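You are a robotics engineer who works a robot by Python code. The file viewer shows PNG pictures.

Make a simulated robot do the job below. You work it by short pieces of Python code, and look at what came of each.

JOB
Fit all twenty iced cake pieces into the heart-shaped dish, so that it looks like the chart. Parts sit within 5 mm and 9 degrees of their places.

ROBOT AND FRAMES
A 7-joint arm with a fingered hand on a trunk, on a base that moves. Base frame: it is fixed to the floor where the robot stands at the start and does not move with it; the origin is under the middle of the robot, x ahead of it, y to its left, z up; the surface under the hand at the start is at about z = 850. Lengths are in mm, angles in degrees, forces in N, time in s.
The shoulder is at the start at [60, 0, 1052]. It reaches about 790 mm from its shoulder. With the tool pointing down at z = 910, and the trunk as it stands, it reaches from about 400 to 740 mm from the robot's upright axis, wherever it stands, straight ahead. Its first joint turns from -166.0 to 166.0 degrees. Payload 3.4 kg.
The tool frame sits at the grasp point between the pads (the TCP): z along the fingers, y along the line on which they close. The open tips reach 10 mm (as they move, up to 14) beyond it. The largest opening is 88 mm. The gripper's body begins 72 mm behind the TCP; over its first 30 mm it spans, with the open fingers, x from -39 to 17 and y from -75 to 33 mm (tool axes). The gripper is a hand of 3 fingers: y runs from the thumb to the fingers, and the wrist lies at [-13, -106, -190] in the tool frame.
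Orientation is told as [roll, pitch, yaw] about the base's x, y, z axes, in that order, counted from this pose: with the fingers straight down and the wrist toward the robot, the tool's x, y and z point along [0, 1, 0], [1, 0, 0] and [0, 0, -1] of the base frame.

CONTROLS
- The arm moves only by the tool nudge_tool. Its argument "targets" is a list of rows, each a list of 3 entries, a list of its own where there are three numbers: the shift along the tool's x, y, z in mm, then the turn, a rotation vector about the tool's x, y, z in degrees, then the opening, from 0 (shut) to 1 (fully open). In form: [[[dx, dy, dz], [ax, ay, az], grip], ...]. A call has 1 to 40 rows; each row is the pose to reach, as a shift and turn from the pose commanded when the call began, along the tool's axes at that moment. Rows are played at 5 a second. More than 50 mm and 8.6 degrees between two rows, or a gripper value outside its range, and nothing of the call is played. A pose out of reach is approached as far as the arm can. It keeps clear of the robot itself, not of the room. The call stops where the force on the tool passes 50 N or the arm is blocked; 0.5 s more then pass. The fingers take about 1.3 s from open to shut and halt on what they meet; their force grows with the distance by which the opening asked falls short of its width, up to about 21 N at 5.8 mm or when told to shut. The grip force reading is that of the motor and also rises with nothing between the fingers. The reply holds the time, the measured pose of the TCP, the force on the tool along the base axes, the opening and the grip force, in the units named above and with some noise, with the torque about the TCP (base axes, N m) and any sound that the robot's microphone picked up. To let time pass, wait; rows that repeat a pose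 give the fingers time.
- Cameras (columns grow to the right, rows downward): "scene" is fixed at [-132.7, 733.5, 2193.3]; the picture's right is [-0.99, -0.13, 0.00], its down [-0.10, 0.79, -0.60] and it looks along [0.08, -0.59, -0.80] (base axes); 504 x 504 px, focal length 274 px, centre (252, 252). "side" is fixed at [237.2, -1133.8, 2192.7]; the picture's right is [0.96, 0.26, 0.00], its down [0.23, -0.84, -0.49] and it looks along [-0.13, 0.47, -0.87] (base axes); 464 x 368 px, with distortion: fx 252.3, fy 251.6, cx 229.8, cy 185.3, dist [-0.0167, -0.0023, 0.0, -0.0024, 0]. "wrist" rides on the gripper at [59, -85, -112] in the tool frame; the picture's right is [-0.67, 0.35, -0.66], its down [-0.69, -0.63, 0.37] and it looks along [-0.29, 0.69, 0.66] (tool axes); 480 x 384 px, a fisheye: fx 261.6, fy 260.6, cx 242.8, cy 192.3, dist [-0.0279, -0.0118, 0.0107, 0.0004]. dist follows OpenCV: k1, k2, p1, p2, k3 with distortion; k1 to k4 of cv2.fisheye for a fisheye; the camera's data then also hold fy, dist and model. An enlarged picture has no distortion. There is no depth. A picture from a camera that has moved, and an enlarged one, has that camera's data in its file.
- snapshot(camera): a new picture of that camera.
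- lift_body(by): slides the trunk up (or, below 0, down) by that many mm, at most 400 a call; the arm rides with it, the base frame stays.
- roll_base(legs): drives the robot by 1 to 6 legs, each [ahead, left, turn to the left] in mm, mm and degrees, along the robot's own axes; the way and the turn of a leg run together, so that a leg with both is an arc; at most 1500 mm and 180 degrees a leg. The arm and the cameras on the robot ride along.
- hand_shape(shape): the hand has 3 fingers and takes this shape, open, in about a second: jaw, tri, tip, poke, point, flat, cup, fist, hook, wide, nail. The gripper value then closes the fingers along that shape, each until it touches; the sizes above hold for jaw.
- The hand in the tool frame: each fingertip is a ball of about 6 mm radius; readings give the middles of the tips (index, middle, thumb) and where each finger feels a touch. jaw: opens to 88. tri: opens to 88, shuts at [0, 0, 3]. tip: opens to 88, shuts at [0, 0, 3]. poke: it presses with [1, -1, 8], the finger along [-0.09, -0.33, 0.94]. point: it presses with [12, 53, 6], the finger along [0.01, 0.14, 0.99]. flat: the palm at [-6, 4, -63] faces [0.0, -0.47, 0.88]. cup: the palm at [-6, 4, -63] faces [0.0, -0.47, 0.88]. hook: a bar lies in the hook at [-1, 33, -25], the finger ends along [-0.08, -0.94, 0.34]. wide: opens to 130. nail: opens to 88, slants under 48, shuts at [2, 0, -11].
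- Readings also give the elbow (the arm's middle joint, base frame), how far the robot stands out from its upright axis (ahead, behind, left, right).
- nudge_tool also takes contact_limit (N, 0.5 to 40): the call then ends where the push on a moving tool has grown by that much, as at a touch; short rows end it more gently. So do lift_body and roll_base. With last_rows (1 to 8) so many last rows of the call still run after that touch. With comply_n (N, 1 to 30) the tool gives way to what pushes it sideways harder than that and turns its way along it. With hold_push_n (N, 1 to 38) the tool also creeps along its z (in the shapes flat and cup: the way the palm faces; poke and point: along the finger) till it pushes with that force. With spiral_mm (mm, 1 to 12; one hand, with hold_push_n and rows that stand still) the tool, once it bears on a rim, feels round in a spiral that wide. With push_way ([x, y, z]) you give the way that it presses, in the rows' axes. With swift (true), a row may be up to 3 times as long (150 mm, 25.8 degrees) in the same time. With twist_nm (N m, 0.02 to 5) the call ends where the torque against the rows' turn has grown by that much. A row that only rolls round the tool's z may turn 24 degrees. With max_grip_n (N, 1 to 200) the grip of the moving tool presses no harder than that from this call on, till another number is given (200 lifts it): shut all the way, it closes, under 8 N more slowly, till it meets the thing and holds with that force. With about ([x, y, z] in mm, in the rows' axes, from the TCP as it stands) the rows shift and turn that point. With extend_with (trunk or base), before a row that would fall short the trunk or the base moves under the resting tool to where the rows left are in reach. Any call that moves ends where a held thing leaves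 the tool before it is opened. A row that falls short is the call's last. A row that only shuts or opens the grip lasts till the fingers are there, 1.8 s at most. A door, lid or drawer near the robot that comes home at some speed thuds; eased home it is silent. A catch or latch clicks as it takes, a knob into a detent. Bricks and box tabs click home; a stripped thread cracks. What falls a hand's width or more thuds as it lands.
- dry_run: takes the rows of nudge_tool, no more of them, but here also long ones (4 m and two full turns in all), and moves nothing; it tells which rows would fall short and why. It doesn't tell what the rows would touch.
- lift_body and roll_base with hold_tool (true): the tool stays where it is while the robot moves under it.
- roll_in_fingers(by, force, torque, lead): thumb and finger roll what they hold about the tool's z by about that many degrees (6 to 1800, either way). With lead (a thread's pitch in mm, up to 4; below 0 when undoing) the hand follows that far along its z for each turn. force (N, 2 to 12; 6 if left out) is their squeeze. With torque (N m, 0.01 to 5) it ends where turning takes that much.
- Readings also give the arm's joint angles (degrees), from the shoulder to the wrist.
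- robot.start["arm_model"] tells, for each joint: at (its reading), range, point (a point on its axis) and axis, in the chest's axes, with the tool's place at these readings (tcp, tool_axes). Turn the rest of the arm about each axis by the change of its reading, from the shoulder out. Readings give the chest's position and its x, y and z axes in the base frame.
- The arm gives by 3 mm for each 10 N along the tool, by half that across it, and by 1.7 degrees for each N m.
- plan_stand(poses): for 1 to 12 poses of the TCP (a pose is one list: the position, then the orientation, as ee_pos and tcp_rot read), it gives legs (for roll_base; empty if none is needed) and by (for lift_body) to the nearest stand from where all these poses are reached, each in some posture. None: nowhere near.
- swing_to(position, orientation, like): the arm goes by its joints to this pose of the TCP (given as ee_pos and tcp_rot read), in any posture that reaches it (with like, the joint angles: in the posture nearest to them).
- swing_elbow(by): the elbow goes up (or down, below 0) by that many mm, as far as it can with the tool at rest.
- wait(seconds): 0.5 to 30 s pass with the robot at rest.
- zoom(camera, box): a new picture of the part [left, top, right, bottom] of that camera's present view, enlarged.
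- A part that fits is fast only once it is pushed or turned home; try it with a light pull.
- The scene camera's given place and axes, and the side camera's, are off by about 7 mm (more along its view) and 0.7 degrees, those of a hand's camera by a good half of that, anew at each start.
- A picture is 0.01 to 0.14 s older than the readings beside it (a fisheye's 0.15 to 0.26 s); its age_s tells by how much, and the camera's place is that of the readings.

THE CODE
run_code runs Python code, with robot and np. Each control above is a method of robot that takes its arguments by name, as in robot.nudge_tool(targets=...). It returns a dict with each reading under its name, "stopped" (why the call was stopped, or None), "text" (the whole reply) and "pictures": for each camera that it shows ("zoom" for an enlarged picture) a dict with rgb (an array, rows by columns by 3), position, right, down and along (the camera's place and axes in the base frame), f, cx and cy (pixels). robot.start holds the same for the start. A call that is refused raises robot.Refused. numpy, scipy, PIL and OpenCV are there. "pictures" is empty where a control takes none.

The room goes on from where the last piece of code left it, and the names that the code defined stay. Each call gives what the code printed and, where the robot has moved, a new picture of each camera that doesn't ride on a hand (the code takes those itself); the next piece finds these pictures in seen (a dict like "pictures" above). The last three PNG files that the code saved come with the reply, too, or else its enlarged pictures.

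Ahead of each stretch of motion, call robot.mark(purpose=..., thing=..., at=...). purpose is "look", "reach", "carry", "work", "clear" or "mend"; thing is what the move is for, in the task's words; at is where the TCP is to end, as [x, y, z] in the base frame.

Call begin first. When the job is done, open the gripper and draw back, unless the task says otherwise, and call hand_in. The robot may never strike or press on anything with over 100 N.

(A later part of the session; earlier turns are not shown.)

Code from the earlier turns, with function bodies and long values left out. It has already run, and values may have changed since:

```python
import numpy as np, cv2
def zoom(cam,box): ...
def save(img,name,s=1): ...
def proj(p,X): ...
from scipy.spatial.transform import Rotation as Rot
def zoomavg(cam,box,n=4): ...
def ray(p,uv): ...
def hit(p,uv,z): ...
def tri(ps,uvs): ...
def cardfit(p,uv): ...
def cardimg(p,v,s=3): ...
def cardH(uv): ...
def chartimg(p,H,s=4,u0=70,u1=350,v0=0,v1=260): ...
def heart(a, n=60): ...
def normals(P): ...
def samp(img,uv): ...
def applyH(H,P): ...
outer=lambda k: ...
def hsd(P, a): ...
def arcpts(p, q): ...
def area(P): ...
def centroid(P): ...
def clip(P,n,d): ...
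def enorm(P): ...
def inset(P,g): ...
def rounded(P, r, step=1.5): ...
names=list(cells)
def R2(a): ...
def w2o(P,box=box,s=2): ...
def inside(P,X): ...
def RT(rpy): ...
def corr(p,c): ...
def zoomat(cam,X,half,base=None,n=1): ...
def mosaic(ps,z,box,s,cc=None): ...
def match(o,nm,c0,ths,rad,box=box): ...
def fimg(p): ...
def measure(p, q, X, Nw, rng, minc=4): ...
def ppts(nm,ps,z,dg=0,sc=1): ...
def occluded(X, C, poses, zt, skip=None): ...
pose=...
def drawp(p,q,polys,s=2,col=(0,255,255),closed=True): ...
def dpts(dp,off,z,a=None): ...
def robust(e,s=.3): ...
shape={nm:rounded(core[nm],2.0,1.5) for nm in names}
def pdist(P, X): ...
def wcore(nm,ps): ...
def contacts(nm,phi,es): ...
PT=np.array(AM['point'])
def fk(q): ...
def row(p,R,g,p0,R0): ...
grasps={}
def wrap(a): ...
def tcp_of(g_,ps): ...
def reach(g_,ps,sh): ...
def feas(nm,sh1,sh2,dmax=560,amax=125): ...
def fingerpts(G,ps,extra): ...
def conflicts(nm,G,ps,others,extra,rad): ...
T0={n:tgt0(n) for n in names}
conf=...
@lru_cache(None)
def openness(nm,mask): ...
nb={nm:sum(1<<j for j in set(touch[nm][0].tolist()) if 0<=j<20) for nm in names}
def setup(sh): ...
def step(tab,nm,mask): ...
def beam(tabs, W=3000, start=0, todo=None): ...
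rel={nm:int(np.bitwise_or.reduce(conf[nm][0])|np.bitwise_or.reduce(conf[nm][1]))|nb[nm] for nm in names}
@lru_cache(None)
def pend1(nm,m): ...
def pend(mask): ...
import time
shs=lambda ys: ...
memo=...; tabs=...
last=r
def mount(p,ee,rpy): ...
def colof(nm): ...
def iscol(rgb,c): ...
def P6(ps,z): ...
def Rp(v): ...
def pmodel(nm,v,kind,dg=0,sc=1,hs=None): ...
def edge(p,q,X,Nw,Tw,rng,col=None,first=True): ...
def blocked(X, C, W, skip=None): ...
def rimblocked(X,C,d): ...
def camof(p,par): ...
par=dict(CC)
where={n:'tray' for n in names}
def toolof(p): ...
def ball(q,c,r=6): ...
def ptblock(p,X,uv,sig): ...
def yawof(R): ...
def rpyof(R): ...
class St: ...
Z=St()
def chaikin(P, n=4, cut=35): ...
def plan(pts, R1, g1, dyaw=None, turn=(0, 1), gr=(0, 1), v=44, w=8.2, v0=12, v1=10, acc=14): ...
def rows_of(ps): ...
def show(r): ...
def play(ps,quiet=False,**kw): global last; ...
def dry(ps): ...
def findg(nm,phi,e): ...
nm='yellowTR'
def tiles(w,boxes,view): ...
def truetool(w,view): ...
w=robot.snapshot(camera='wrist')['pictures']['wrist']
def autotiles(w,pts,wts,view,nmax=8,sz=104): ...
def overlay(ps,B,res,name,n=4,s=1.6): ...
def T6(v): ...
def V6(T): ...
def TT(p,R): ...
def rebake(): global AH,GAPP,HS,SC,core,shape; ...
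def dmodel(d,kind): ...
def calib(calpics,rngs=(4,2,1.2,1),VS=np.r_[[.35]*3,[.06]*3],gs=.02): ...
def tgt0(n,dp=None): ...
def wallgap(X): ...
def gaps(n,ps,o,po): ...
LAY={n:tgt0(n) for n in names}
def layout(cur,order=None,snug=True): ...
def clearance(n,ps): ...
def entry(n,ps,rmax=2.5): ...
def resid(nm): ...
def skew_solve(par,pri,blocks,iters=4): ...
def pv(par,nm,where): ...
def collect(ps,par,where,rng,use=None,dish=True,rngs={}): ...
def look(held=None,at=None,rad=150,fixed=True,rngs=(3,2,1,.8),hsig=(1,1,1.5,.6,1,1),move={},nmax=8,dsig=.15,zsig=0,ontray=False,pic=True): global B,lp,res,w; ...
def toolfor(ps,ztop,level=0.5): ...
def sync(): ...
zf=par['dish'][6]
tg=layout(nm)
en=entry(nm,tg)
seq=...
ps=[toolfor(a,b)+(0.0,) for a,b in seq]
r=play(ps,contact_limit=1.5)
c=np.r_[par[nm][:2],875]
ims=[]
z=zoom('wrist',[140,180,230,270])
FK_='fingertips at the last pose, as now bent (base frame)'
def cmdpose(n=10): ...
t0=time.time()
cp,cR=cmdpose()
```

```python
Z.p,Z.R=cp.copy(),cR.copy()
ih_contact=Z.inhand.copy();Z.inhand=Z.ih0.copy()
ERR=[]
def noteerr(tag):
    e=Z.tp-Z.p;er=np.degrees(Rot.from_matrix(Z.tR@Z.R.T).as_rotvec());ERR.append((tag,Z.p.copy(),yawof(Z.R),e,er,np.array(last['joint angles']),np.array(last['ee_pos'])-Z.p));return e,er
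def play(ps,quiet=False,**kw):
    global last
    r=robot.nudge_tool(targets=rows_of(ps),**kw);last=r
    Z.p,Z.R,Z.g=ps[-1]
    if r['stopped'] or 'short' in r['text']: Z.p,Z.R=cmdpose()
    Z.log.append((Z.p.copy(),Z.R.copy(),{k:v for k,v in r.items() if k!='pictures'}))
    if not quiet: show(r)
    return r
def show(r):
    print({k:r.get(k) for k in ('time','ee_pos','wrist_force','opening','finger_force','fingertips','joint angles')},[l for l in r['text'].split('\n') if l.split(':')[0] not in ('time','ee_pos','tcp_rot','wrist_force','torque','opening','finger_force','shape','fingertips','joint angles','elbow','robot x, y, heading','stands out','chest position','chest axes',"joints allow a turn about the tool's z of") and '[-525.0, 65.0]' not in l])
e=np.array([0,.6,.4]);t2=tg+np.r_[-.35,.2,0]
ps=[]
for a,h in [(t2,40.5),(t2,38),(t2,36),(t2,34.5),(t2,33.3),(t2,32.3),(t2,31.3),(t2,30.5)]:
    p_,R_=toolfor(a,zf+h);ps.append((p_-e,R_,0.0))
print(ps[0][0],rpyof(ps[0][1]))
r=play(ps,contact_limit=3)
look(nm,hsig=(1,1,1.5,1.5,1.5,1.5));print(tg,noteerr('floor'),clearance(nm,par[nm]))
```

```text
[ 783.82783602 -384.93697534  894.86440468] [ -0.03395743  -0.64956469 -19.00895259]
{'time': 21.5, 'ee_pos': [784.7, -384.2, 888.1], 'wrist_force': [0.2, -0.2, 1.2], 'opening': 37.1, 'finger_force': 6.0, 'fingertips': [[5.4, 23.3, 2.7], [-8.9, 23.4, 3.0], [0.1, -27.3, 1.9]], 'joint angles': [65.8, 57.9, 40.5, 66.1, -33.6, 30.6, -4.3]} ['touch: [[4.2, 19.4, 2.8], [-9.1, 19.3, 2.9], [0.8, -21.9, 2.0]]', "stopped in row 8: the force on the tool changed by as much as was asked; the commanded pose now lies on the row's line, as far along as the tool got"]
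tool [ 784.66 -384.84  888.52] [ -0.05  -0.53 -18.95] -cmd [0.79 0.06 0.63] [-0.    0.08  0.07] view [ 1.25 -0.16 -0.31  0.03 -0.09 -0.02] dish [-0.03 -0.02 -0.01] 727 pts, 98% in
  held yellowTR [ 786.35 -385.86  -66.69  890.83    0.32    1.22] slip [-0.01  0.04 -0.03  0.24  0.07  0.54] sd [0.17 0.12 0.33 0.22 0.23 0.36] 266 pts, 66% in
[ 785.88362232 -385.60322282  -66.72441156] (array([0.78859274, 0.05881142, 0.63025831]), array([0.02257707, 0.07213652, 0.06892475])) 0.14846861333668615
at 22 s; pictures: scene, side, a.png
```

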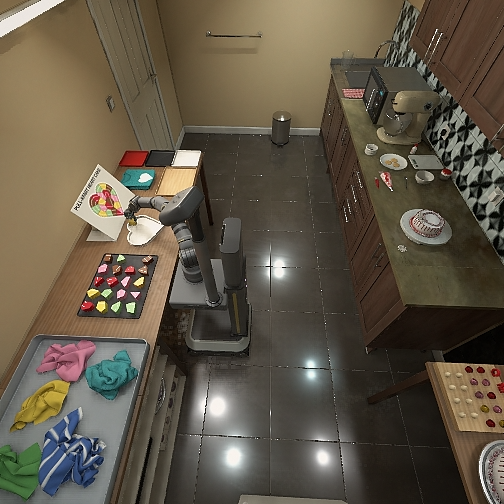

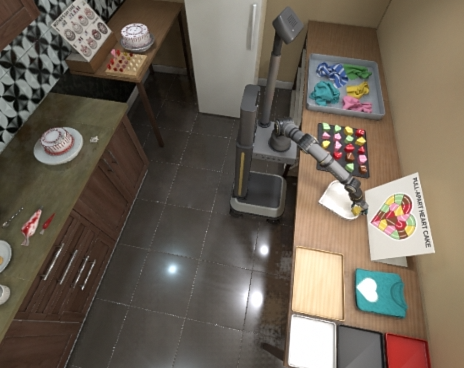

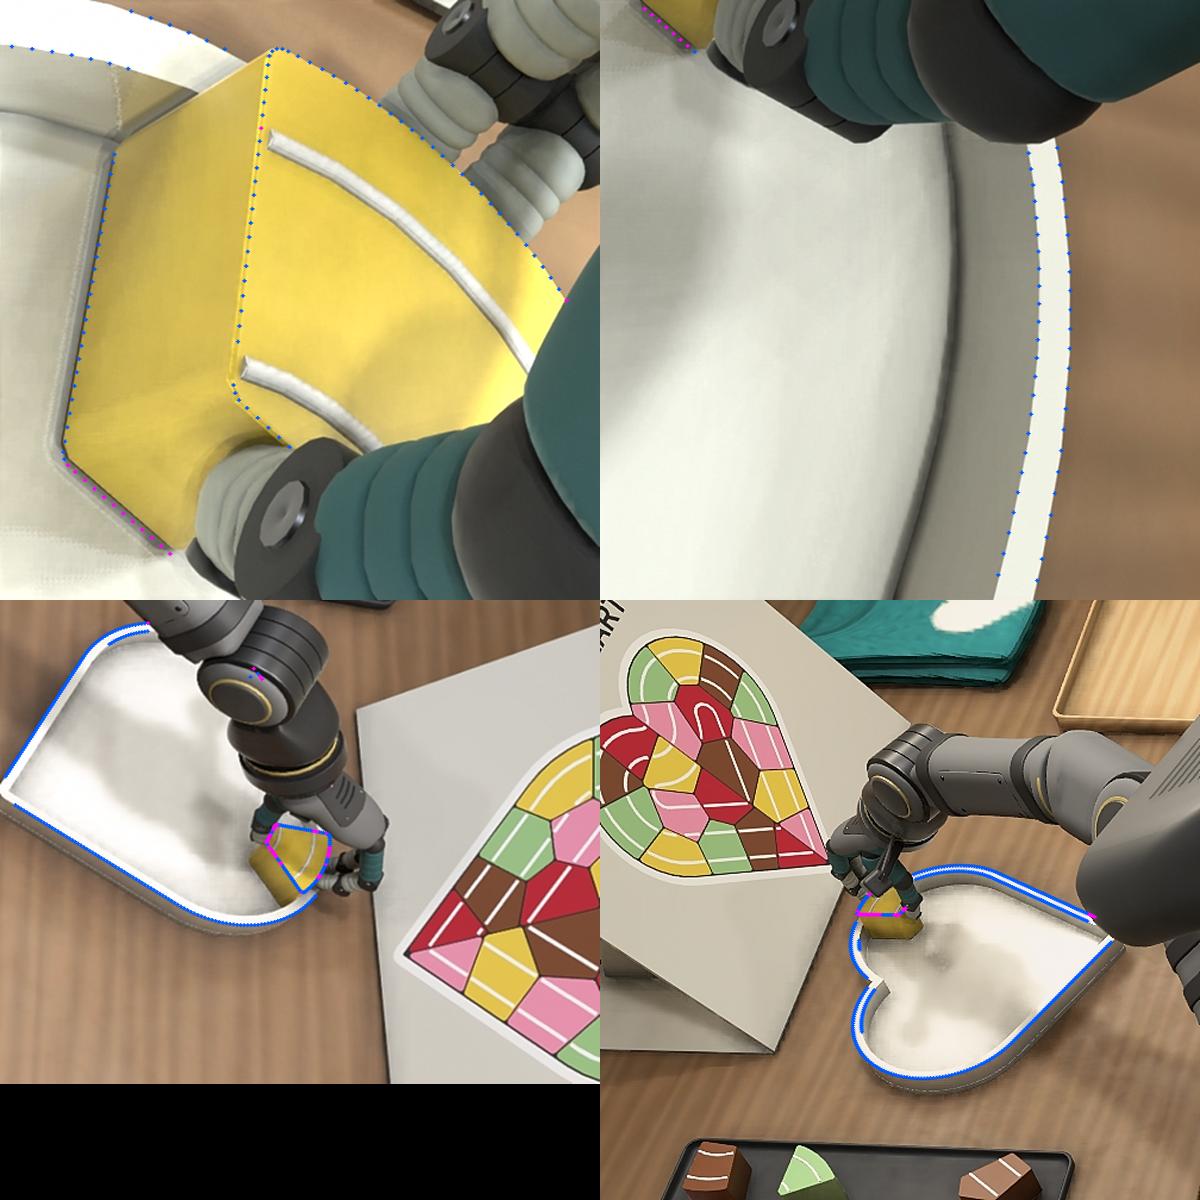

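```python
z=zoom('wrist',[180,150,320,300]);z['cam']='wrist';q=corr(z,par['wrist']);tp_,tR_=toolof(z)
im=cv2.resize(z['rgb'],None,fx=2,fy=2,interpolation=cv2.INTER_CUBIC)
for xt,ys,col in ((12.4,range(20,61,10),(255,0,0)),(7.5,range(-50,-19,10),(0,0,255))):
    for y_ in ys:
        for z_ in range(-40,11,10):
            uv=proj(q,tp_+tR_@[xt,y_,z_])*2;cv2.circle(im,tuple(np.int32(uv)),3,col,-1);cv2.putText(im,'%d,%d'%(y_,z_),tuple(np.int32(uv+4)),0,.4,col,1)
save(im,'a.png')
```

```text
at 22 s; pictures: a.png
```

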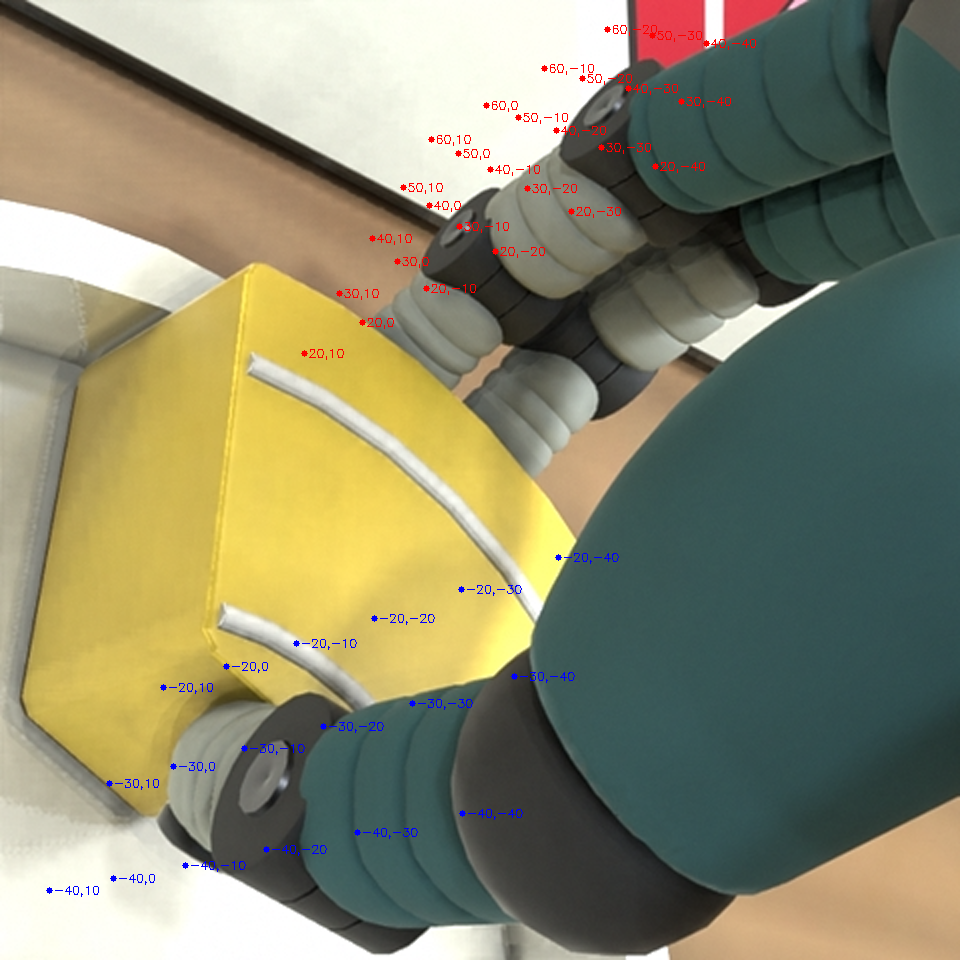

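```python
par['z'][1]=890.8;ZD=890.8
placed=[nm];where[nm]='dish';par[nm]=par[nm][:3].copy()
def shoulder(): return (np.array(last['chest position'])+np.array(last['chest axes']).T@PT[1])[:2]
def replan(stands,W=1500,verbose=True):
    global conf,T0,pose,tabs,memo,rel
    pose={n:par[n][:3].copy() for n in names if n not in placed};T0={n:(par[n][:3].copy() if n in placed else LAY[n]) for n in names}
    for n in placed: pose[n]=np.array([0,0,0.])
    conf={n:(conflicts(n,grasps[n],pose[n],{k:v for k,v in pose.items() if k not in placed},(0,4,8),8.0),conflicts(n,grasps[n],T0[n],T0,(0,3,6),7.5)) for n in names}
    rel={n:int(np.bitwise_or.reduce(conf[n][0])|np.bitwise_or.reduce(conf[n][1]))|nb[n] for n in names}
    tabs=[setup(s) for s in stands];memo={};pend1.cache_clear()
    c,seq=beam(tabs,W,start=sum(1<<names.index(n) for n in placed));print('total',round(c))
    for n,s,r in seq:
        G=grasps[n][r[1]];d1,a1=reach(G,pose[n],stands[s]);d2,a2=reach(G,T0[n],stands[s])
        if verbose: print('  %-9s st%d drop %d open %3.0f'%(n,s,r[2],r[3]),'cost %.0f phi %d e %d mid %.1f w %.0f mis %.1f ang %.0f %.0f %.0f'%tuple(G),np.r_[d1,a1,d2,a2].round())
    return [(n,s,grasps[n][r[1]],r[2]) for n,s,r in seq]
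print(shoulder())
seqA=replan([shoulder()]);seqB=replan([shoulder(),shs(-130)])
def drawgrasps(seq,name='a.png'):
    im=np.full((4*260,5*260,3),255,np.uint8)
    for k,(n,s,G,dr) in enumerate(seq):
        o=np.array([k%5*260+130,k//5*260+130]);ps_=np.array([0,0,90-G[1]]);f=lambda P:np.int32(P*[3,-3]+o)
        cv2.polylines(im,[f(shape[n][0]@R2(ps_[2]).T)],True,(0,0,0),1,cv2.LINE_AA);cv2.circle(im,tuple(o),3,(0,0,0),-1)
        for P in fingerpts(G[None],ps_,(0,))[0]: cv2.circle(im,tuple(f(P)),18,(255,0,0),1,cv2.LINE_AA)
        cv2.putText(im,n+(' drop' if dr else ''),tuple(o+[-125,-112]),0,.55,(0,0,255),1)
    save(im,name)
drawgrasps(seqA)
```

```text
[275.74865 -39.17736]
Traceback (most recent call last):
  File "code42", line 17, in <module>
    seqA=replan([shoulder()]);seqB=replan([shoulder(),shs(-130)])
  File "code42", line 11, in replan
    c,seq=beam(tabs,W,start=sum(1<<names.index(n) for n in placed));print('total',round(c))
          ~~~~^^^^^^^^^^^^^^^^^^^^^^^^^^^^^^^^^^^^^^^^^^^^^^^^^^^^^
  File "code19", line 63, in beam
    return min(B.values(),key=lambda v:v[0])
ValueError: min() iterable argument is empty
at 22 s; pictures: none, as the robot has not moved
```

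```python
print({n:(round(tabs[0][n][0][0]) if tabs[0][n] else None) for n in names})
for st2 in ([shoulder(),shs(-130)],[shoulder(),shs(20),shs(-130)],[shoulder(),shs(-130),shs(20)]):
    try: seqB=replan(st2)
    except ValueError: print('none')
```

```text
{'brownTL': 32, 'redT': 31, 'greenL': 22, 'yellowC': 25, 'pinkCL': 17, 'yellowL': 28, 'greenLL': 14, 'redC': 23, 'brownLL': 22, 'redTip': 53, 'pinkTip': 34, 'yellowLR': 18, 'brownC': 16, 'pinkR': None, 'greenR': 26, 'brownR': 24, 'yellowTR': 44, 'greenT': 32, 'pinkT': 28, 'redU': 33}
total 402
  brownTL   st0 drop 0 open 198 cost 31 phi 358 e -4 mid -6.7 w 54 mis 0.7 ang -3 -3 1 [238. -62. 423. -54.]
  pinkTip   st0 drop 0 open 250 cost 33 phi 308 e 5 mid -6.1 w 38 mis -1.7 ang 7 7 -1 [251.  26. 464. -87.]
  greenL    st0 drop 0 open 194 cost 21 phi 326 e 1 mid -0.6 w 53 mis 2.5 ang -10 -10 -7 [345.  69. 445. -89.]
  redTip    st0 drop 1 open 171 cost 40 phi 126 e 7 mid -6.0 w 49 mis 2.1 ang -9 -9 -3 [ 559. -104.  510.  115.]
  greenR    st0 drop 0 open 221 cost 19 phi 338 e 0 mid -5.2 w 43 mis 2.3 ang -5 -15 7 [ 509. -121.  522.  -57.]
  brownR    st1 drop 0 open 122 cost 8 phi 2 e 0 mid -0.4 w 47 mis -0.2 ang 6 -4 3 [556.  97. 466. -40.]
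  greenLL   st1 drop 0 open 250 cost 7 phi 140 e 3 mid 1.2 w 40 mis -0.2 ang 1 1 3 [459. -64. 436. 112.]
  brownLL   st1 drop 0 open 200 cost 29 phi 58 e 1 mid -2.1 w 50 mis -4.0 ang 16 16 12 [300.  87. 320.  31.]
  pinkR     st1 drop 0 open 214 cost 29 phi 132 e -4 mid 1.1 w 50 mis -0.1 ang 31 -28 -3 [533. -97. 542. 110.]
  yellowL   st1 drop 0 open  69 cost 16 phi 20 e 1 mid 1.2 w 38 mis 1.2 ang -5 -5 -9 [393. 115. 307. -37.]
  pinkCL    st1 drop 1 open 180 cost 16 phi 326 e 0 mid 0.6 w 43 mis -1.1 ang 4 3 10 [440. -96. 415. -95.]
  redC      st1 drop 1 open 185 cost 18 phi 0 e 1 mid -3.1 w 38 mis 0.0 ang -0 -0 -0 [409.  98. 360. -50.]
  brownC    st1 drop 0 open 185 cost 14 phi 96 e 7 mid 1.0 w 52 mis 0.3 ang -1 -1 -4 [442. -83. 435.  71.]
  yellowLR  st1 drop 1 open  27 cost 17 phi 56 e 0 mid 1.0 w 42 mis 2.5 ang -8 -10 -7 [458. -21. 371.  32.]
  greenT    st1 drop 0 open 154 cost 32 phi 72 e -5 mid -0.7 w 43 mis -3.0 ang 17 7 0 [560. 120. 468.  37.]
  pinkT     st1 drop 0 open 106 cost 28 phi 348 e -1 mid 2.0 w 33 mis 3.9 ang -15 -15 -12 [339. -50. 445. -66.]
  redU      st1 drop 1 open  28 cost 16 phi 290 e 1 mid -0.9 w 51 mis 1.5 ang -6 -6 6 [ 523.   12.  553. -120.]
  redT      st1 drop 0 open 102 cost 30 phi 82 e 3 mid 0.0 w 42 mis 2.9 ang -7 -17 -14 [466. -88. 418.  43.]
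  yellowC   st1 drop 1 open  27 cost 24 phi 0 e 11 mid -4.5 w 52 mis -0.0 ang 0 0 -3 [486.  17. 400. -56.]
total 391
  greenR    st0 drop 0 open 221 cost 19 phi 338 e 0 mid -5.2 w 43 mis 2.3 ang -5 -15 7 [ 509. -121.  522.  -57.]
  brownTL   st1 drop 0 open 198 cost 31 phi 358 e -4 mid -6.7 w 54 mis 0.7 ang -3 -3 1 [228. -46. 443. -47.]
  pinkTip   st1 drop 0 open 250 cost 32 phi 300 e 2 mid -5.9 w 39 mis -3.8 ang 15 15 1 [233.  30. 512. -89.]
  greenL    st1 drop 0 open 194 cost 20 phi 318 e 3 mid -1.5 w 54 mis 0.5 ang -2 -2 -11 [313.  71. 479. -90.]
  redTip    st1 drop 1 open 171 cost 28 phi 114 e 1 mid -6.9 w 49 mis -0.8 ang 3 3 -2 [ 559. -110.  546.  108.]
  brownR    st2 drop 0 open 122 cost 8 phi 2 e 0 mid -0.4 w 47 mis -0.2 ang 6 -4 3 [556.  97. 466. -40.]
  greenLL   st2 drop 0 open 250 cost 7 phi 140 e 3 mid 1.2 w 40 mis -0.2 ang 1 1 3 [459. -64. 436. 112.]
  brownLL   st2 drop 0 open 200 cost 29 phi 58 e 1 mid -2.1 w 50 mis -4.0 ang 16 16 12 [300.  87. 320.  31.]
  pinkR     st2 drop 0 open 214 cost 29 phi 132 e -4 mid 1.1 w 50 mis -0.1 ang 31 -28 -3 [533. -97. 542. 110.]
  yellowL   st2 drop 0 open  69 cost 16 phi 20 e 1 mid 1.2 w 38 mis 1.2 ang -5 -5 -9 [393. 115. 307. -37.]
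  pinkCL    st2 drop 1 open 180 cost 16 phi 326 e 0 mid 0.6 w 43 mis -1.1 ang 4 3 10 [440. -96. 415. -95.]
  redC      st2 drop 1 open 185 cost 18 phi 0 e 1 mid -3.1 w 38 mis 0.0 ang -0 -0 -0 [409.  98. 360. -50.]
  brownC    st2 drop 0 open 185 cost 14 phi 96 e 7 mid 1.0 w 52 mis 0.3 ang -1 -1 -4 [442. -83. 435.  71.]
  yellowLR  st2 drop 1 open  27 cost 17 phi 56 e 0 mid 1.0 w 42 mis 2.5 ang -8 -10 -7 [458. -21. 371.  32.]
  greenT    st2 drop 0 open 154 cost 32 phi 72 e -5 mid -0.7 w 43 mis -3.0 ang 17 7 0 [560. 120. 468.  37.]
  pinkT     st2 drop 0 open 106 cost 28 phi 348 e -1 mid 2.0 w 33 mis 3.9 ang -15 -15 -12 [339. -50. 445. -66.]
  redU      st2 drop 1 open  28 cost 16 phi 290 e 1 mid -0.9 w 51 mis 1.5 ang -6 -6 6 [ 523.   12.  553. -120.]
  redT      st2 drop 0 open 102 cost 30 phi 82 e 3 mid 0.0 w 42 mis 2.9 ang -7 -17 -14 [466. -88. 418.  43.]
  yellowC   st2 drop 1 open  27 cost 24 phi 0 e 11 mid -4.5 w 52 mis -0.0 ang 0 0 -3 [486.  17. 400. -56.]
total 390
  greenR    st0 drop 0 open 221 cost 19 phi 338 e 0 mid -5.2 w 43 mis 2.3 ang -5 -15 7 [ 509. -121.  522.  -57.]
  pinkTip   st0 drop 0 open 250 cost 33 phi 308 e 5 mid -6.1 w 38 mis -1.7 ang 7 7 -1 [251.  26. 464. -87.]
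  brownR    st1 drop 0 open 122 cost 8 phi 2 e 0 mid -0.4 w 47 mis -0.2 ang 6 -4 3 [556.  97. 466. -40.]
  pinkR     st1 drop 0 open 214 cost 29 phi 132 e -4 mid 1.1 w 50 mis -0.1 ang 31 -28 -3 [533. -97. 542. 110.]
  greenLL   st1 drop 0 open 250 cost 7 phi 140 e 3 mid 1.2 w 40 mis -0.2 ang 1 1 3 [459. -64. 436. 112.]
  brownLL   st1 drop 0 open 236 cost 27 phi 58 e 0 mid -2.1 w 50 mis -4.0 ang 16 16 6 [301.  87. 321.  31.]
  greenT    st1 drop 0 open 154 cost 32 phi 72 e -5 mid -0.7 w 43 mis -3.0 ang 17 7 0 [560. 120. 468.  37.]
  redC      st1 drop 0 open 239 cost 30 phi 344 e 1 mid -1.8 w 38 mis -4.0 ang 16 16 14 [380.  82. 385. -69.]
  brownC    st1 drop 0 open 185 cost 14 phi 96 e 7 mid 1.0 w 52 mis 0.3 ang -1 -1 -4 [442. -83. 435.  71.]
  yellowLR  st1 drop 1 open  63 cost 17 phi 56 e 0 mid 1.0 w 42 mis 2.5 ang -8 -10 -7 [458. -21. 371.  32.]
  pinkT     st1 drop 0 open 106 cost 28 phi 348 e -1 mid 2.0 w 33 mis 3.9 ang -15 -15 -12 [339. -50. 445. -66.]
  redU      st1 drop 1 open  28 cost 16 phi 290 e 1 mid -0.9 w 51 mis 1.5 ang -6 -6 6 [ 523.   12.  553. -120.]
  redT      st1 drop 0 open 166 cost 30 phi 82 e 3 mid 0.0 w 42 mis 2.9 ang -7 -17 -14 [466. -88. 418.  43.]
  brownTL   st1 drop 0 open 163 cost 31 phi 118 e -2 mid -6.4 w 50 mis 1.5 ang -1 -13 1 [299.  80. 450.  80.]
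  yellowL   st1 drop 0 open 133 cost 16 phi 20 e 1 mid 1.2 w 38 mis 1.2 ang -5 -5 -9 [393. 115. 307. -37.]
  redTip    st2 drop 1 open  45 cost 28 phi 114 e 1 mid -6.9 w 49 mis -0.8 ang 3 3 -2 [ 559. -110.  546.  108.]
  greenL    st2 drop 0 open 123 cost 21 phi 318 e 6 mid -1.7 w 55 mis 0.5 ang -2 -2 -10 [310.  71. 482. -90.]
  pinkCL    st2 drop 1 open  95 cost 16 phi 324 e 1 mid 0.8 w 43 mis -1.5 ang 6 5 8 [357. -80. 472. -78.]
  yellowC   st2 drop 1 open  27 cost 24 phi 0 e 11 mid -4.5 w 52 mis -0.0 ang 0 0 -3 [457.  35. 462. -38.]
at 22 s; pictures: none, as the robot has not moved
```

```python
SEQ=replan([shoulder(),shs(-130)],verbose=False);drawgrasps(SEQ)
```

```text
total 402
Traceback (most recent call last):
  File "code44", line 1, in <module>
    SEQ=replan([shoulder(),shs(-130)],verbose=False);drawgrasps(SEQ)
                                                     ^^^^^^^^^^
NameError: name 'drawgrasps' is not defined
at 22 s; pictures: none, as the robot has not moved
```

```python
def drawgrasps(seq,name='a.png'):
    im=np.full((4*260,5*260,3),255,np.uint8)
    for k,(n,s,G,dr) in enumerate(seq):
        o=np.array([k%5*260+130,k//5*260+130]);ps_=np.array([0,0,90-G[1]]);f=lambda P:np.int32(P*[3,-3]+o)
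        cv2.polylines(im,[f(shape[n][0]@R2(ps_[2]).T)],True,(0,0,0),1,cv2.LINE_AA);cv2.circle(im,tuple(map(int,o)),3,(0,0,0),-1)
        for P in fingerpts(G[None],ps_,(0,))[0]: cv2.circle(im,tuple(map(int,f(P))),18,(255,0,0),1,cv2.LINE_AA)
        cv2.putText(im,n+(' drop' if dr else ''),tuple(map(int,o+[-125,-112])),0,.55,(0,0,255),1)
    save(im,name)
drawgrasps(SEQ)
```

```text
at 22 s; pictures: a.png
```

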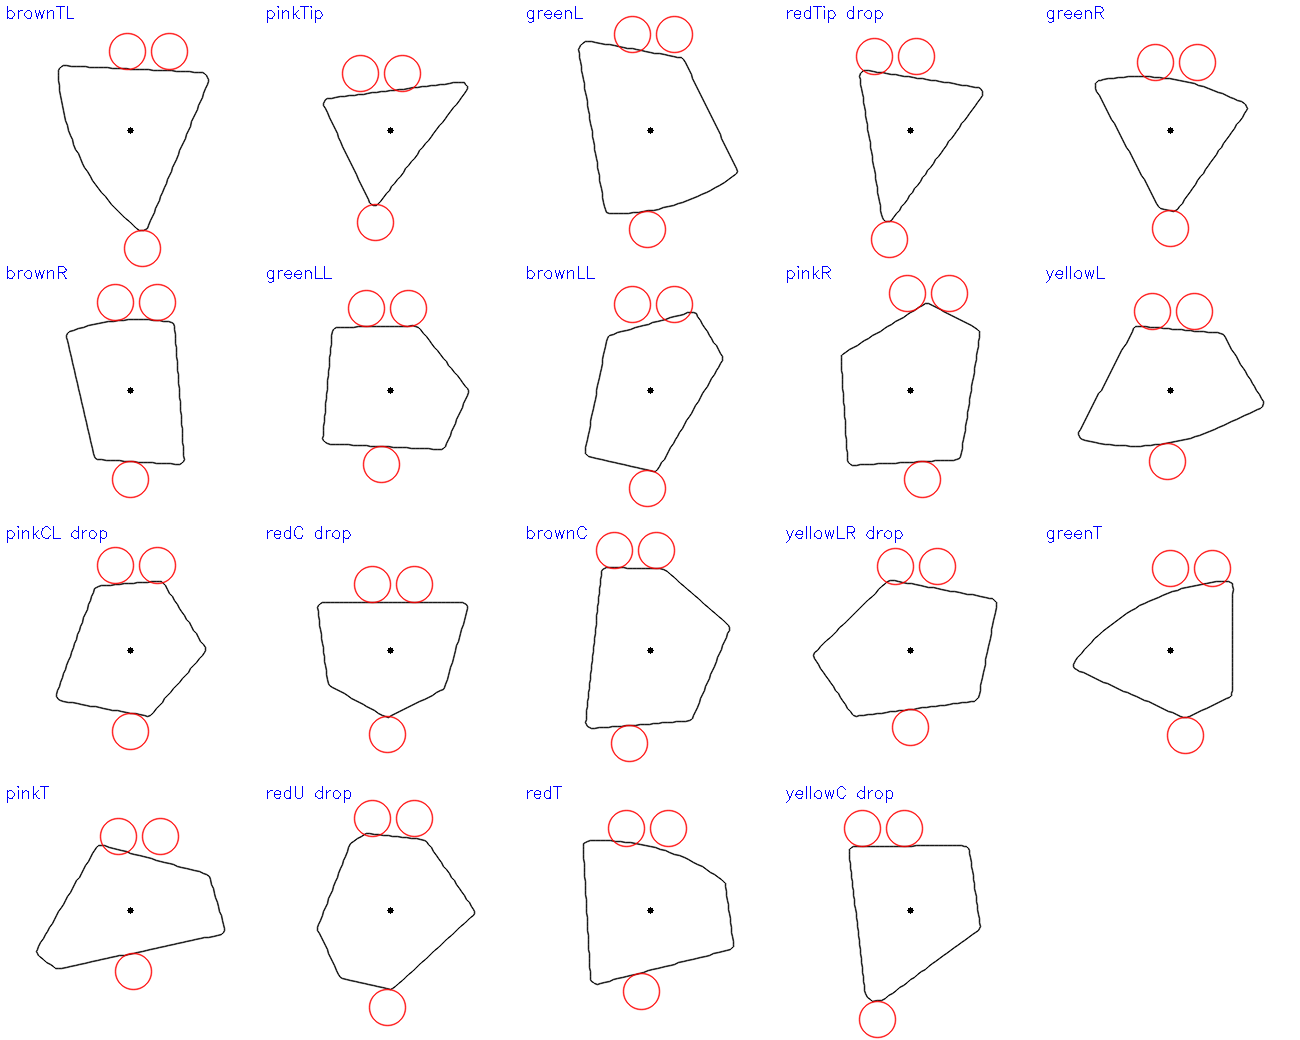

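```python
LAB=dict(brownTL='brown cake piece (upper left lobe)',redT='red cake piece (top of left lobe)',greenL='green cake piece (left edge)',yellowC='yellow cake piece (middle, left)',pinkCL='pink cake piece (inside left lobe)',yellowL='yellow cake piece (left edge)',greenLL='green cake piece (lower left edge)',redC='red cake piece (middle)',brownLL='brown cake piece (lower left edge)',redTip='red cake piece (tip)',pinkTip='pink cake piece (tip)',yellowLR='yellow cake piece (lower right edge)',brownC='brown cake piece (middle)',pinkR='pink cake piece (right edge)',greenR='green cake piece (right edge)',brownR='brown cake piece (right edge)',yellowTR='yellow cake piece (upper right lobe)',greenT='green cake piece (top of right lobe)',pinkT='pink cake piece (notch)',redU='red cake piece (inside right lobe)')
def uyaw(p,R):
    d=p[:2]-shoulder();az=np.degrees(np.arctan2(d[1],d[0]));return az+wrap(yawof(R)-az)
def gpose(n,G,dz=0):
    t,x,y,psi=tcp_of(G,par[n]);return np.r_[t[0],par['z'][0]-2.5+dz],RT([0,0,psi[0]])
def let_go(n,extra=8):
    robot.mark(purpose='clear',thing=LAB[n],at=(Z.p+[0,0,25]).round().tolist())
    return play([(Z.p,Z.R,(last['opening']+3.5+extra)/88)],quiet=True)
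def reach_plan(n,G,ztr=945,hov=22):
    hp,hR=gpose(n,G,hov);pts=[np.r_[hp[:2],ztr+8],hp]
    if Z.p[2]<ztr-15: pts=[np.r_[Z.p[:2],ztr]]+pts
    return plan(pts,hR,(G[4]+10)/88,dyaw=uyaw(hp,hR)-uyaw(Z.p,Z.R),turn=(22 if Z.p[2]<ztr-15 else 0,22),gr=(25,30),v0=10,v1=5,acc=12)
def do_reach(n,G,ps):
    robot.mark(purpose='reach',thing=LAB[n],at=gpose(n,G)[0].round().tolist())
    r=play(ps);look(move={n:(1,1,2)});noteerr('pickhover');return r
def checkdish(move={},pic='b.png',n=3):
    global B2,res2
    c=np.r_[R2(par['dish'][2])@[0,120]+par['dish'][:2],885];fx=[zoomat('side',c,38,n=n),zoomat('scene',c,42,n=n)];pri={}
    for p,k in zip(fx,('ds','dc')): p['view']=k;par[k]=np.zeros(6);pri[k]=(np.zeros(6),np.r_[[.15]*3,[.002]*3])
    for m in placed: pri[m]=(par[m].copy(),np.array(move.get(m,(.15,.15,.3)),float))
    pri['dish']=(par['dish'].copy(),np.r_[.3,.3,.1,0,0,0,0,0])
    for rng in (2.5,1.5,1,.8):
        B2=collect(fx,par,where,min(rng,1),use=placed,rngs={m:rng for m in move});res2,sd=skew_solve(par,pri,B2)
    print('dish',(par['dish']-pri['dish'][0])[:3].round(2))
    for m in placed:
        es=[e for e,b in zip(res2,B2) if b[1][0]==m];e=np.concatenate(es) if es else np.zeros(1)
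        if m in move or np.abs(par[m]-pri[m][0]).max()>.25: print('  ',m,par[m].round(2),'chg',(par[m]-pri[m][0]).round(2),'sd',sd[m].round(2),len(e),'%d%%'%(100*np.mean(abs(e)<.45)),'clear %.2f'%clearance(m,par[m]),'off',(par[m][:3]-tgt0(m)).round(1))
    overlay(fx,B2,res2,pic,s=1.5)
prev=nm;nm,_,G,DR=SEQ[0]
let_go(prev)
ps=reach_plan(nm,G);print(len(ps),dry(ps))
if 'every' in dry(ps):
    do_reach(nm,G,ps);checkdish({prev:(1,1,2)});save(w['rgb'],'c.png',2)
```

```text
14 would fall short: row 13, 14 (row 13: joint 4 at its end (1 is at the shoulder); short by 11.0 mm and 0.0 degrees; the last pose is in reach with the trunk moved by -50.0 mm; with extend_with the robot looks for a place from which the rows are in reach)
at 23 s; pictures: scene, side
```

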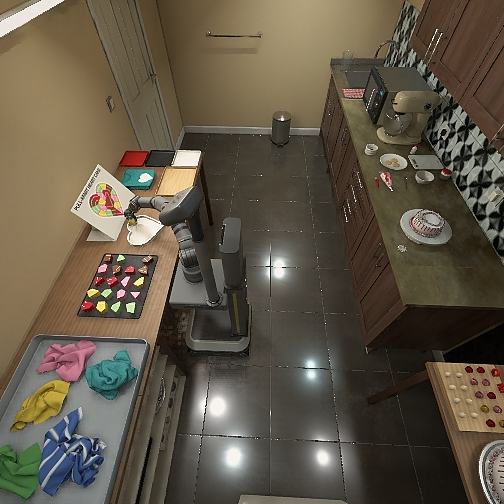

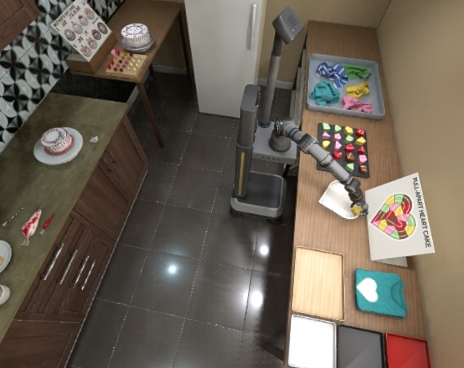

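```python
def setup(sh):
    tab={}
    for n in names:
        G=grasps[n];d1,a1=reach(G,pose[n],sh);d2,a2=reach(G,T0[n],sh)
        c=G[:,0]+0.25*np.maximum(0,d1-545)+0.4*np.maximum(0,d2-540)+0.15*np.maximum(0,abs(a1)-90)+0.2*np.maximum(0,abs(a2)-90)+0.01*(abs(a1)+abs(a2))
        ok=(d1<566)&(d2<560)&(abs(a1)<122)&(abs(a2)<122)&(d1>258)&(d2>258);best={}
        for i in np.where(ok)[0]:
            k=(int(conf[n][0][i]),int(conf[n][1][i]))
            if k not in best or c[i]<best[k][0]: best[k]=(c[i],i)
        tab[n]=sorted((v[0],v[1],k[0],k[1]) for k,v in best.items())
    return tab
try: replan([shoulder()])
except ValueError: print('none')
SEQ=replan([shoulder(),shs(-130)]);drawgrasps(SEQ)
```

```text
total 436
  greenT    st0 drop 1 open 154 cost 31 phi 342 e -5 mid -5.6 w 53 mis 0.1 ang -1 -1 -1 [371.  42. 523. -63.]
  greenLL   st0 drop 0 open 250 cost 7 phi 140 e 3 mid 1.2 w 40 mis -0.2 ang 1 1 3 [414. -53. 504. 119.]
  greenR    st0 drop 0 open 221 cost 19 phi 338 e 0 mid -5.2 w 43 mis 2.3 ang -5 -15 7 [ 509. -121.  522.  -57.]
  pinkTip   st0 drop 0 open 250 cost 34 phi 318 e 9 mid -5.2 w 37 mis 0.7 ang -3 -3 -0 [260.  39. 449. -76.]
  redTip    st0 drop 1 open 171 cost 35 phi 122 e 5 mid -6.6 w 49 mis 1.1 ang -5 -5 -3 [ 565. -108.  505.  112.]
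  brownLL   st0 drop 0 open 200 cost 29 phi 58 e 1 mid -2.1 w 50 mis -4.0 ang 16 16 12 [343. 102. 389.  41.]
  brownR    st0 drop 0 open 122 cost 16 phi 352 e 1 mid -0.2 w 48 mis -1.9 ang 12 2 -7 [564.  96. 528. -43.]
  yellowL   st0 drop 0 open 133 cost 22 phi 10 e 4 mid 0.3 w 40 mis -1.2 ang 5 5 -14 [371. 121. 350. -35.]
  pinkR     st0 drop 0 open 214 cost 32 phi 296 e -1 mid -1.3 w 56 mis -4.7 ang 19 12 5 [ 565.   99.  557. -101.]
  redC      st0 drop 0 open 239 cost 30 phi 344 e 1 mid -1.8 w 38 mis -4.0 ang 16 16 14 [399.  96. 424. -57.]
  brownC    st0 drop 0 open 185 cost 14 phi 96 e 7 mid 1.0 w 52 mis 0.3 ang -1 -1 -4 [418. -71. 505.  78.]
  yellowLR  st0 drop 1 open  27 cost 17 phi 56 e 0 mid 1.0 w 42 mis 2.5 ang -8 -10 -7 [413. -11. 442.  40.]
  pinkT     st0 drop 0 open 106 cost 28 phi 348 e -1 mid 2.0 w 33 mis 3.9 ang -15 -15 -12 [304. -35. 482. -55.]
  redU      st0 drop 1 open  28 cost 26 phi 338 e -1 mid 1.1 w 43 mis -3.6 ang 21 -14 5 [565.  76. 508. -62.]
  redT      st0 drop 0 open 166 cost 30 phi 82 e 3 mid 0.0 w 42 mis 2.9 ang -7 -17 -14 [428. -77. 474.  52.]
  brownTL   st0 drop 0 open 163 cost 32 phi 104 e -9 mid -5.2 w 49 mis 0.5 ang 4 -7 1 [304.  84. 486.  74.]
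  greenL    st0 drop 0 open 123 cost 21 phi 326 e 1 mid -0.6 w 53 mis 2.5 ang -10 -10 -7 [345.  69. 445. -89.]
  pinkCL    st0 drop 1 open  95 cost 16 phi 324 e 1 mid 0.8 w 43 mis -1.5 ang 6 5 8 [389. -88. 448. -85.]
  yellowC   st0 drop 1 open  27 cost 24 phi 0 e 11 mid -4.5 w 52 mis -0.0 ang 0 0 -3 [465.  28. 434. -45.]
total 401
  pinkTip   st0 drop 0 open 250 cost 34 phi 318 e 9 mid -5.2 w 37 mis 0.7 ang -3 -3 -0 [260.  39. 449. -76.]
  redTip    st0 drop 1 open 171 cost 35 phi 122 e 5 mid -6.6 w 49 mis 1.1 ang -5 -5 -3 [ 565. -108.  505.  112.]
  greenR    st0 drop 0 open 221 cost 19 phi 338 e 0 mid -5.2 w 43 mis 2.3 ang -5 -15 7 [ 509. -121.  522.  -57.]
  greenLL   st1 drop 0 open 250 cost 7 phi 140 e 3 mid 1.2 w 40 mis -0.2 ang 1 1 3 [459. -64. 436. 112.]
  brownLL   st1 drop 0 open 200 cost 29 phi 58 e 1 mid -2.1 w 50 mis -4.0 ang 16 16 12 [300.  87. 320.  31.]
  greenT    st1 drop 0 open 154 cost 32 phi 72 e -5 mid -0.7 w 43 mis -3.0 ang 17 7 0 [560. 120. 468.  37.]
  brownR    st1 drop 0 open 122 cost 8 phi 2 e 0 mid -0.4 w 47 mis -0.2 ang 6 -4 3 [556.  97. 466. -40.]
  redC      st1 drop 0 open 239 cost 30 phi 344 e 1 mid -1.8 w 38 mis -4.0 ang 16 16 14 [380.  82. 385. -69.]
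  pinkR     st1 drop 0 open 214 cost 29 phi 132 e -4 mid 1.1 w 50 mis -0.1 ang 31 -28 -3 [533. -97. 542. 110.]
  brownC    st1 drop 0 open 185 cost 14 phi 96 e 7 mid 1.0 w 52 mis 0.3 ang -1 -1 -4 [442. -83. 435.  71.]
  pinkT     st1 drop 0 open 106 cost 28 phi 348 e -1 mid 2.0 w 33 mis 3.9 ang -15 -15 -12 [339. -50. 445. -66.]
  redT      st1 drop 0 open 166 cost 30 phi 82 e 3 mid 0.0 w 42 mis 2.9 ang -7 -17 -14 [466. -88. 418.  43.]
  brownTL   st1 drop 0 open 163 cost 31 phi 118 e -2 mid -6.4 w 50 mis 1.5 ang -1 -13 1 [299.  80. 450.  80.]
  greenL    st1 drop 0 open 194 cost 21 phi 326 e 1 mid -0.6 w 53 mis 2.5 ang -10 -10 -7 [ 383.   56.  426. -101.]
  yellowC   st1 drop 1 open  27 cost 24 phi 0 e 11 mid -4.5 w 52 mis -0.0 ang 0 0 -3 [486.  17. 400. -56.]
  redU      st1 drop 1 open  28 cost 16 phi 290 e 1 mid -0.9 w 51 mis 1.5 ang -6 -6 6 [ 523.   12.  553. -120.]
  yellowL   st1 drop 0 open  69 cost 16 phi 20 e 1 mid 1.2 w 38 mis 1.2 ang -5 -5 -9 [393. 115. 307. -37.]
  yellowLR  st1 drop 1 open  27 cost 17 phi 56 e 0 mid 1.0 w 42 mis 2.5 ang -8 -10 -7 [458. -21. 371.  32.]
  pinkCL    st1 drop 1 open  30 cost 16 phi 326 e 0 mid 0.6 w 43 mis -1.1 ang 4 3 10 [440. -96. 415. -95.]
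at 23 s; pictures: a.png
```

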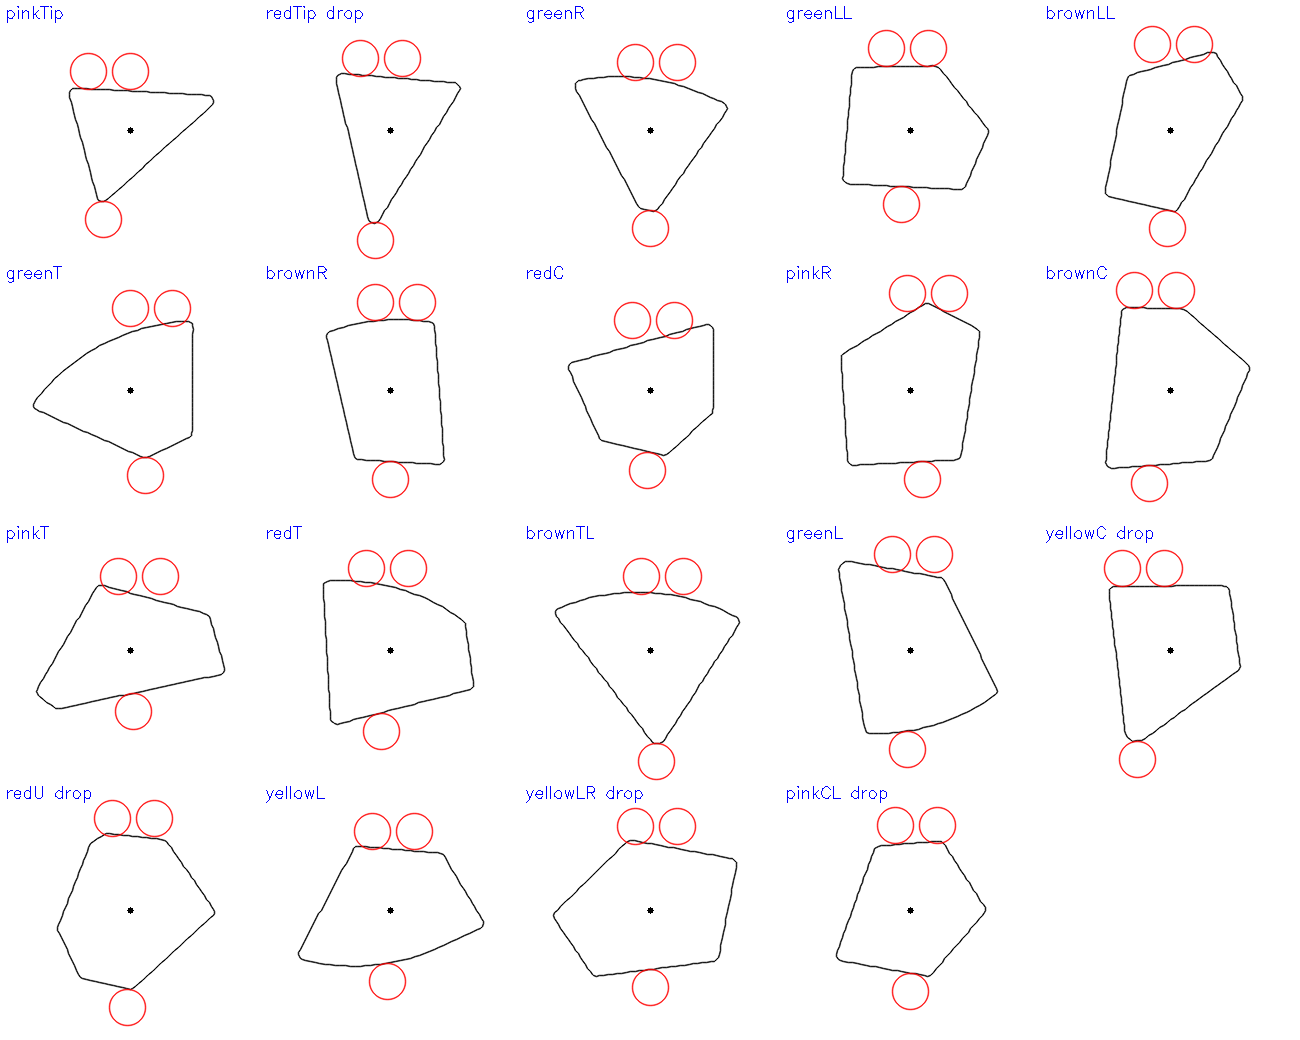

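```python
nm='greenR';G=[s[2] for s in SEQ if s[0]==nm][0]
ps=reach_plan(nm,G);d=dry(ps);print(len(ps),d)
if 'every' in d:
    do_reach(nm,G,ps);checkdish({prev:(1,1,2)});save(w['rgb'],'c.png',2)
```

```text
15 every row is in reach
{'time': 27.0, 'ee_pos': [743.5, -83.7, 907.2], 'wrist_force': [0.2, 0.0, -0.1], 'opening': 52.6, 'finger_force': 0.0, 'fingertips': [[4.6, 32.1, 3.0], [-9.2, 30.9, 3.3], [0.6, -33.1, 2.7]], 'joint angles': [1.5, 45.9, 5.3, 71.5, -34.7, 85.7, 131.8]} []
tool [744.92 -84.23 907.63] [   0.33    0.   -114.23] -cmd [ 3.15 -0.24 -0.57] [0.33 0.   0.31] view [ 0.37 -0.78 -0.21  0.12  0.01 -0.04] dish [-0.08 -0.13 -0.04] 839 pts, 97% in
   greenR [739.53 -88.65 267.66] chg [-0.06  0.11  0.2 ] sd [0.09 0.11 0.25] 274 pts, 90% in
dish [-0.   -0.02 -0.  ]
   yellowTR [ 786.48 -385.92  -66.86] chg [ 0.12 -0.06 -0.16] sd [0.16 0.17 0.4 ] 202 81% clear 0.04 off [ 2.2 -0.7  0. ]
at 27 s; pictures: scene, side, a.png, b.png, c.png
```

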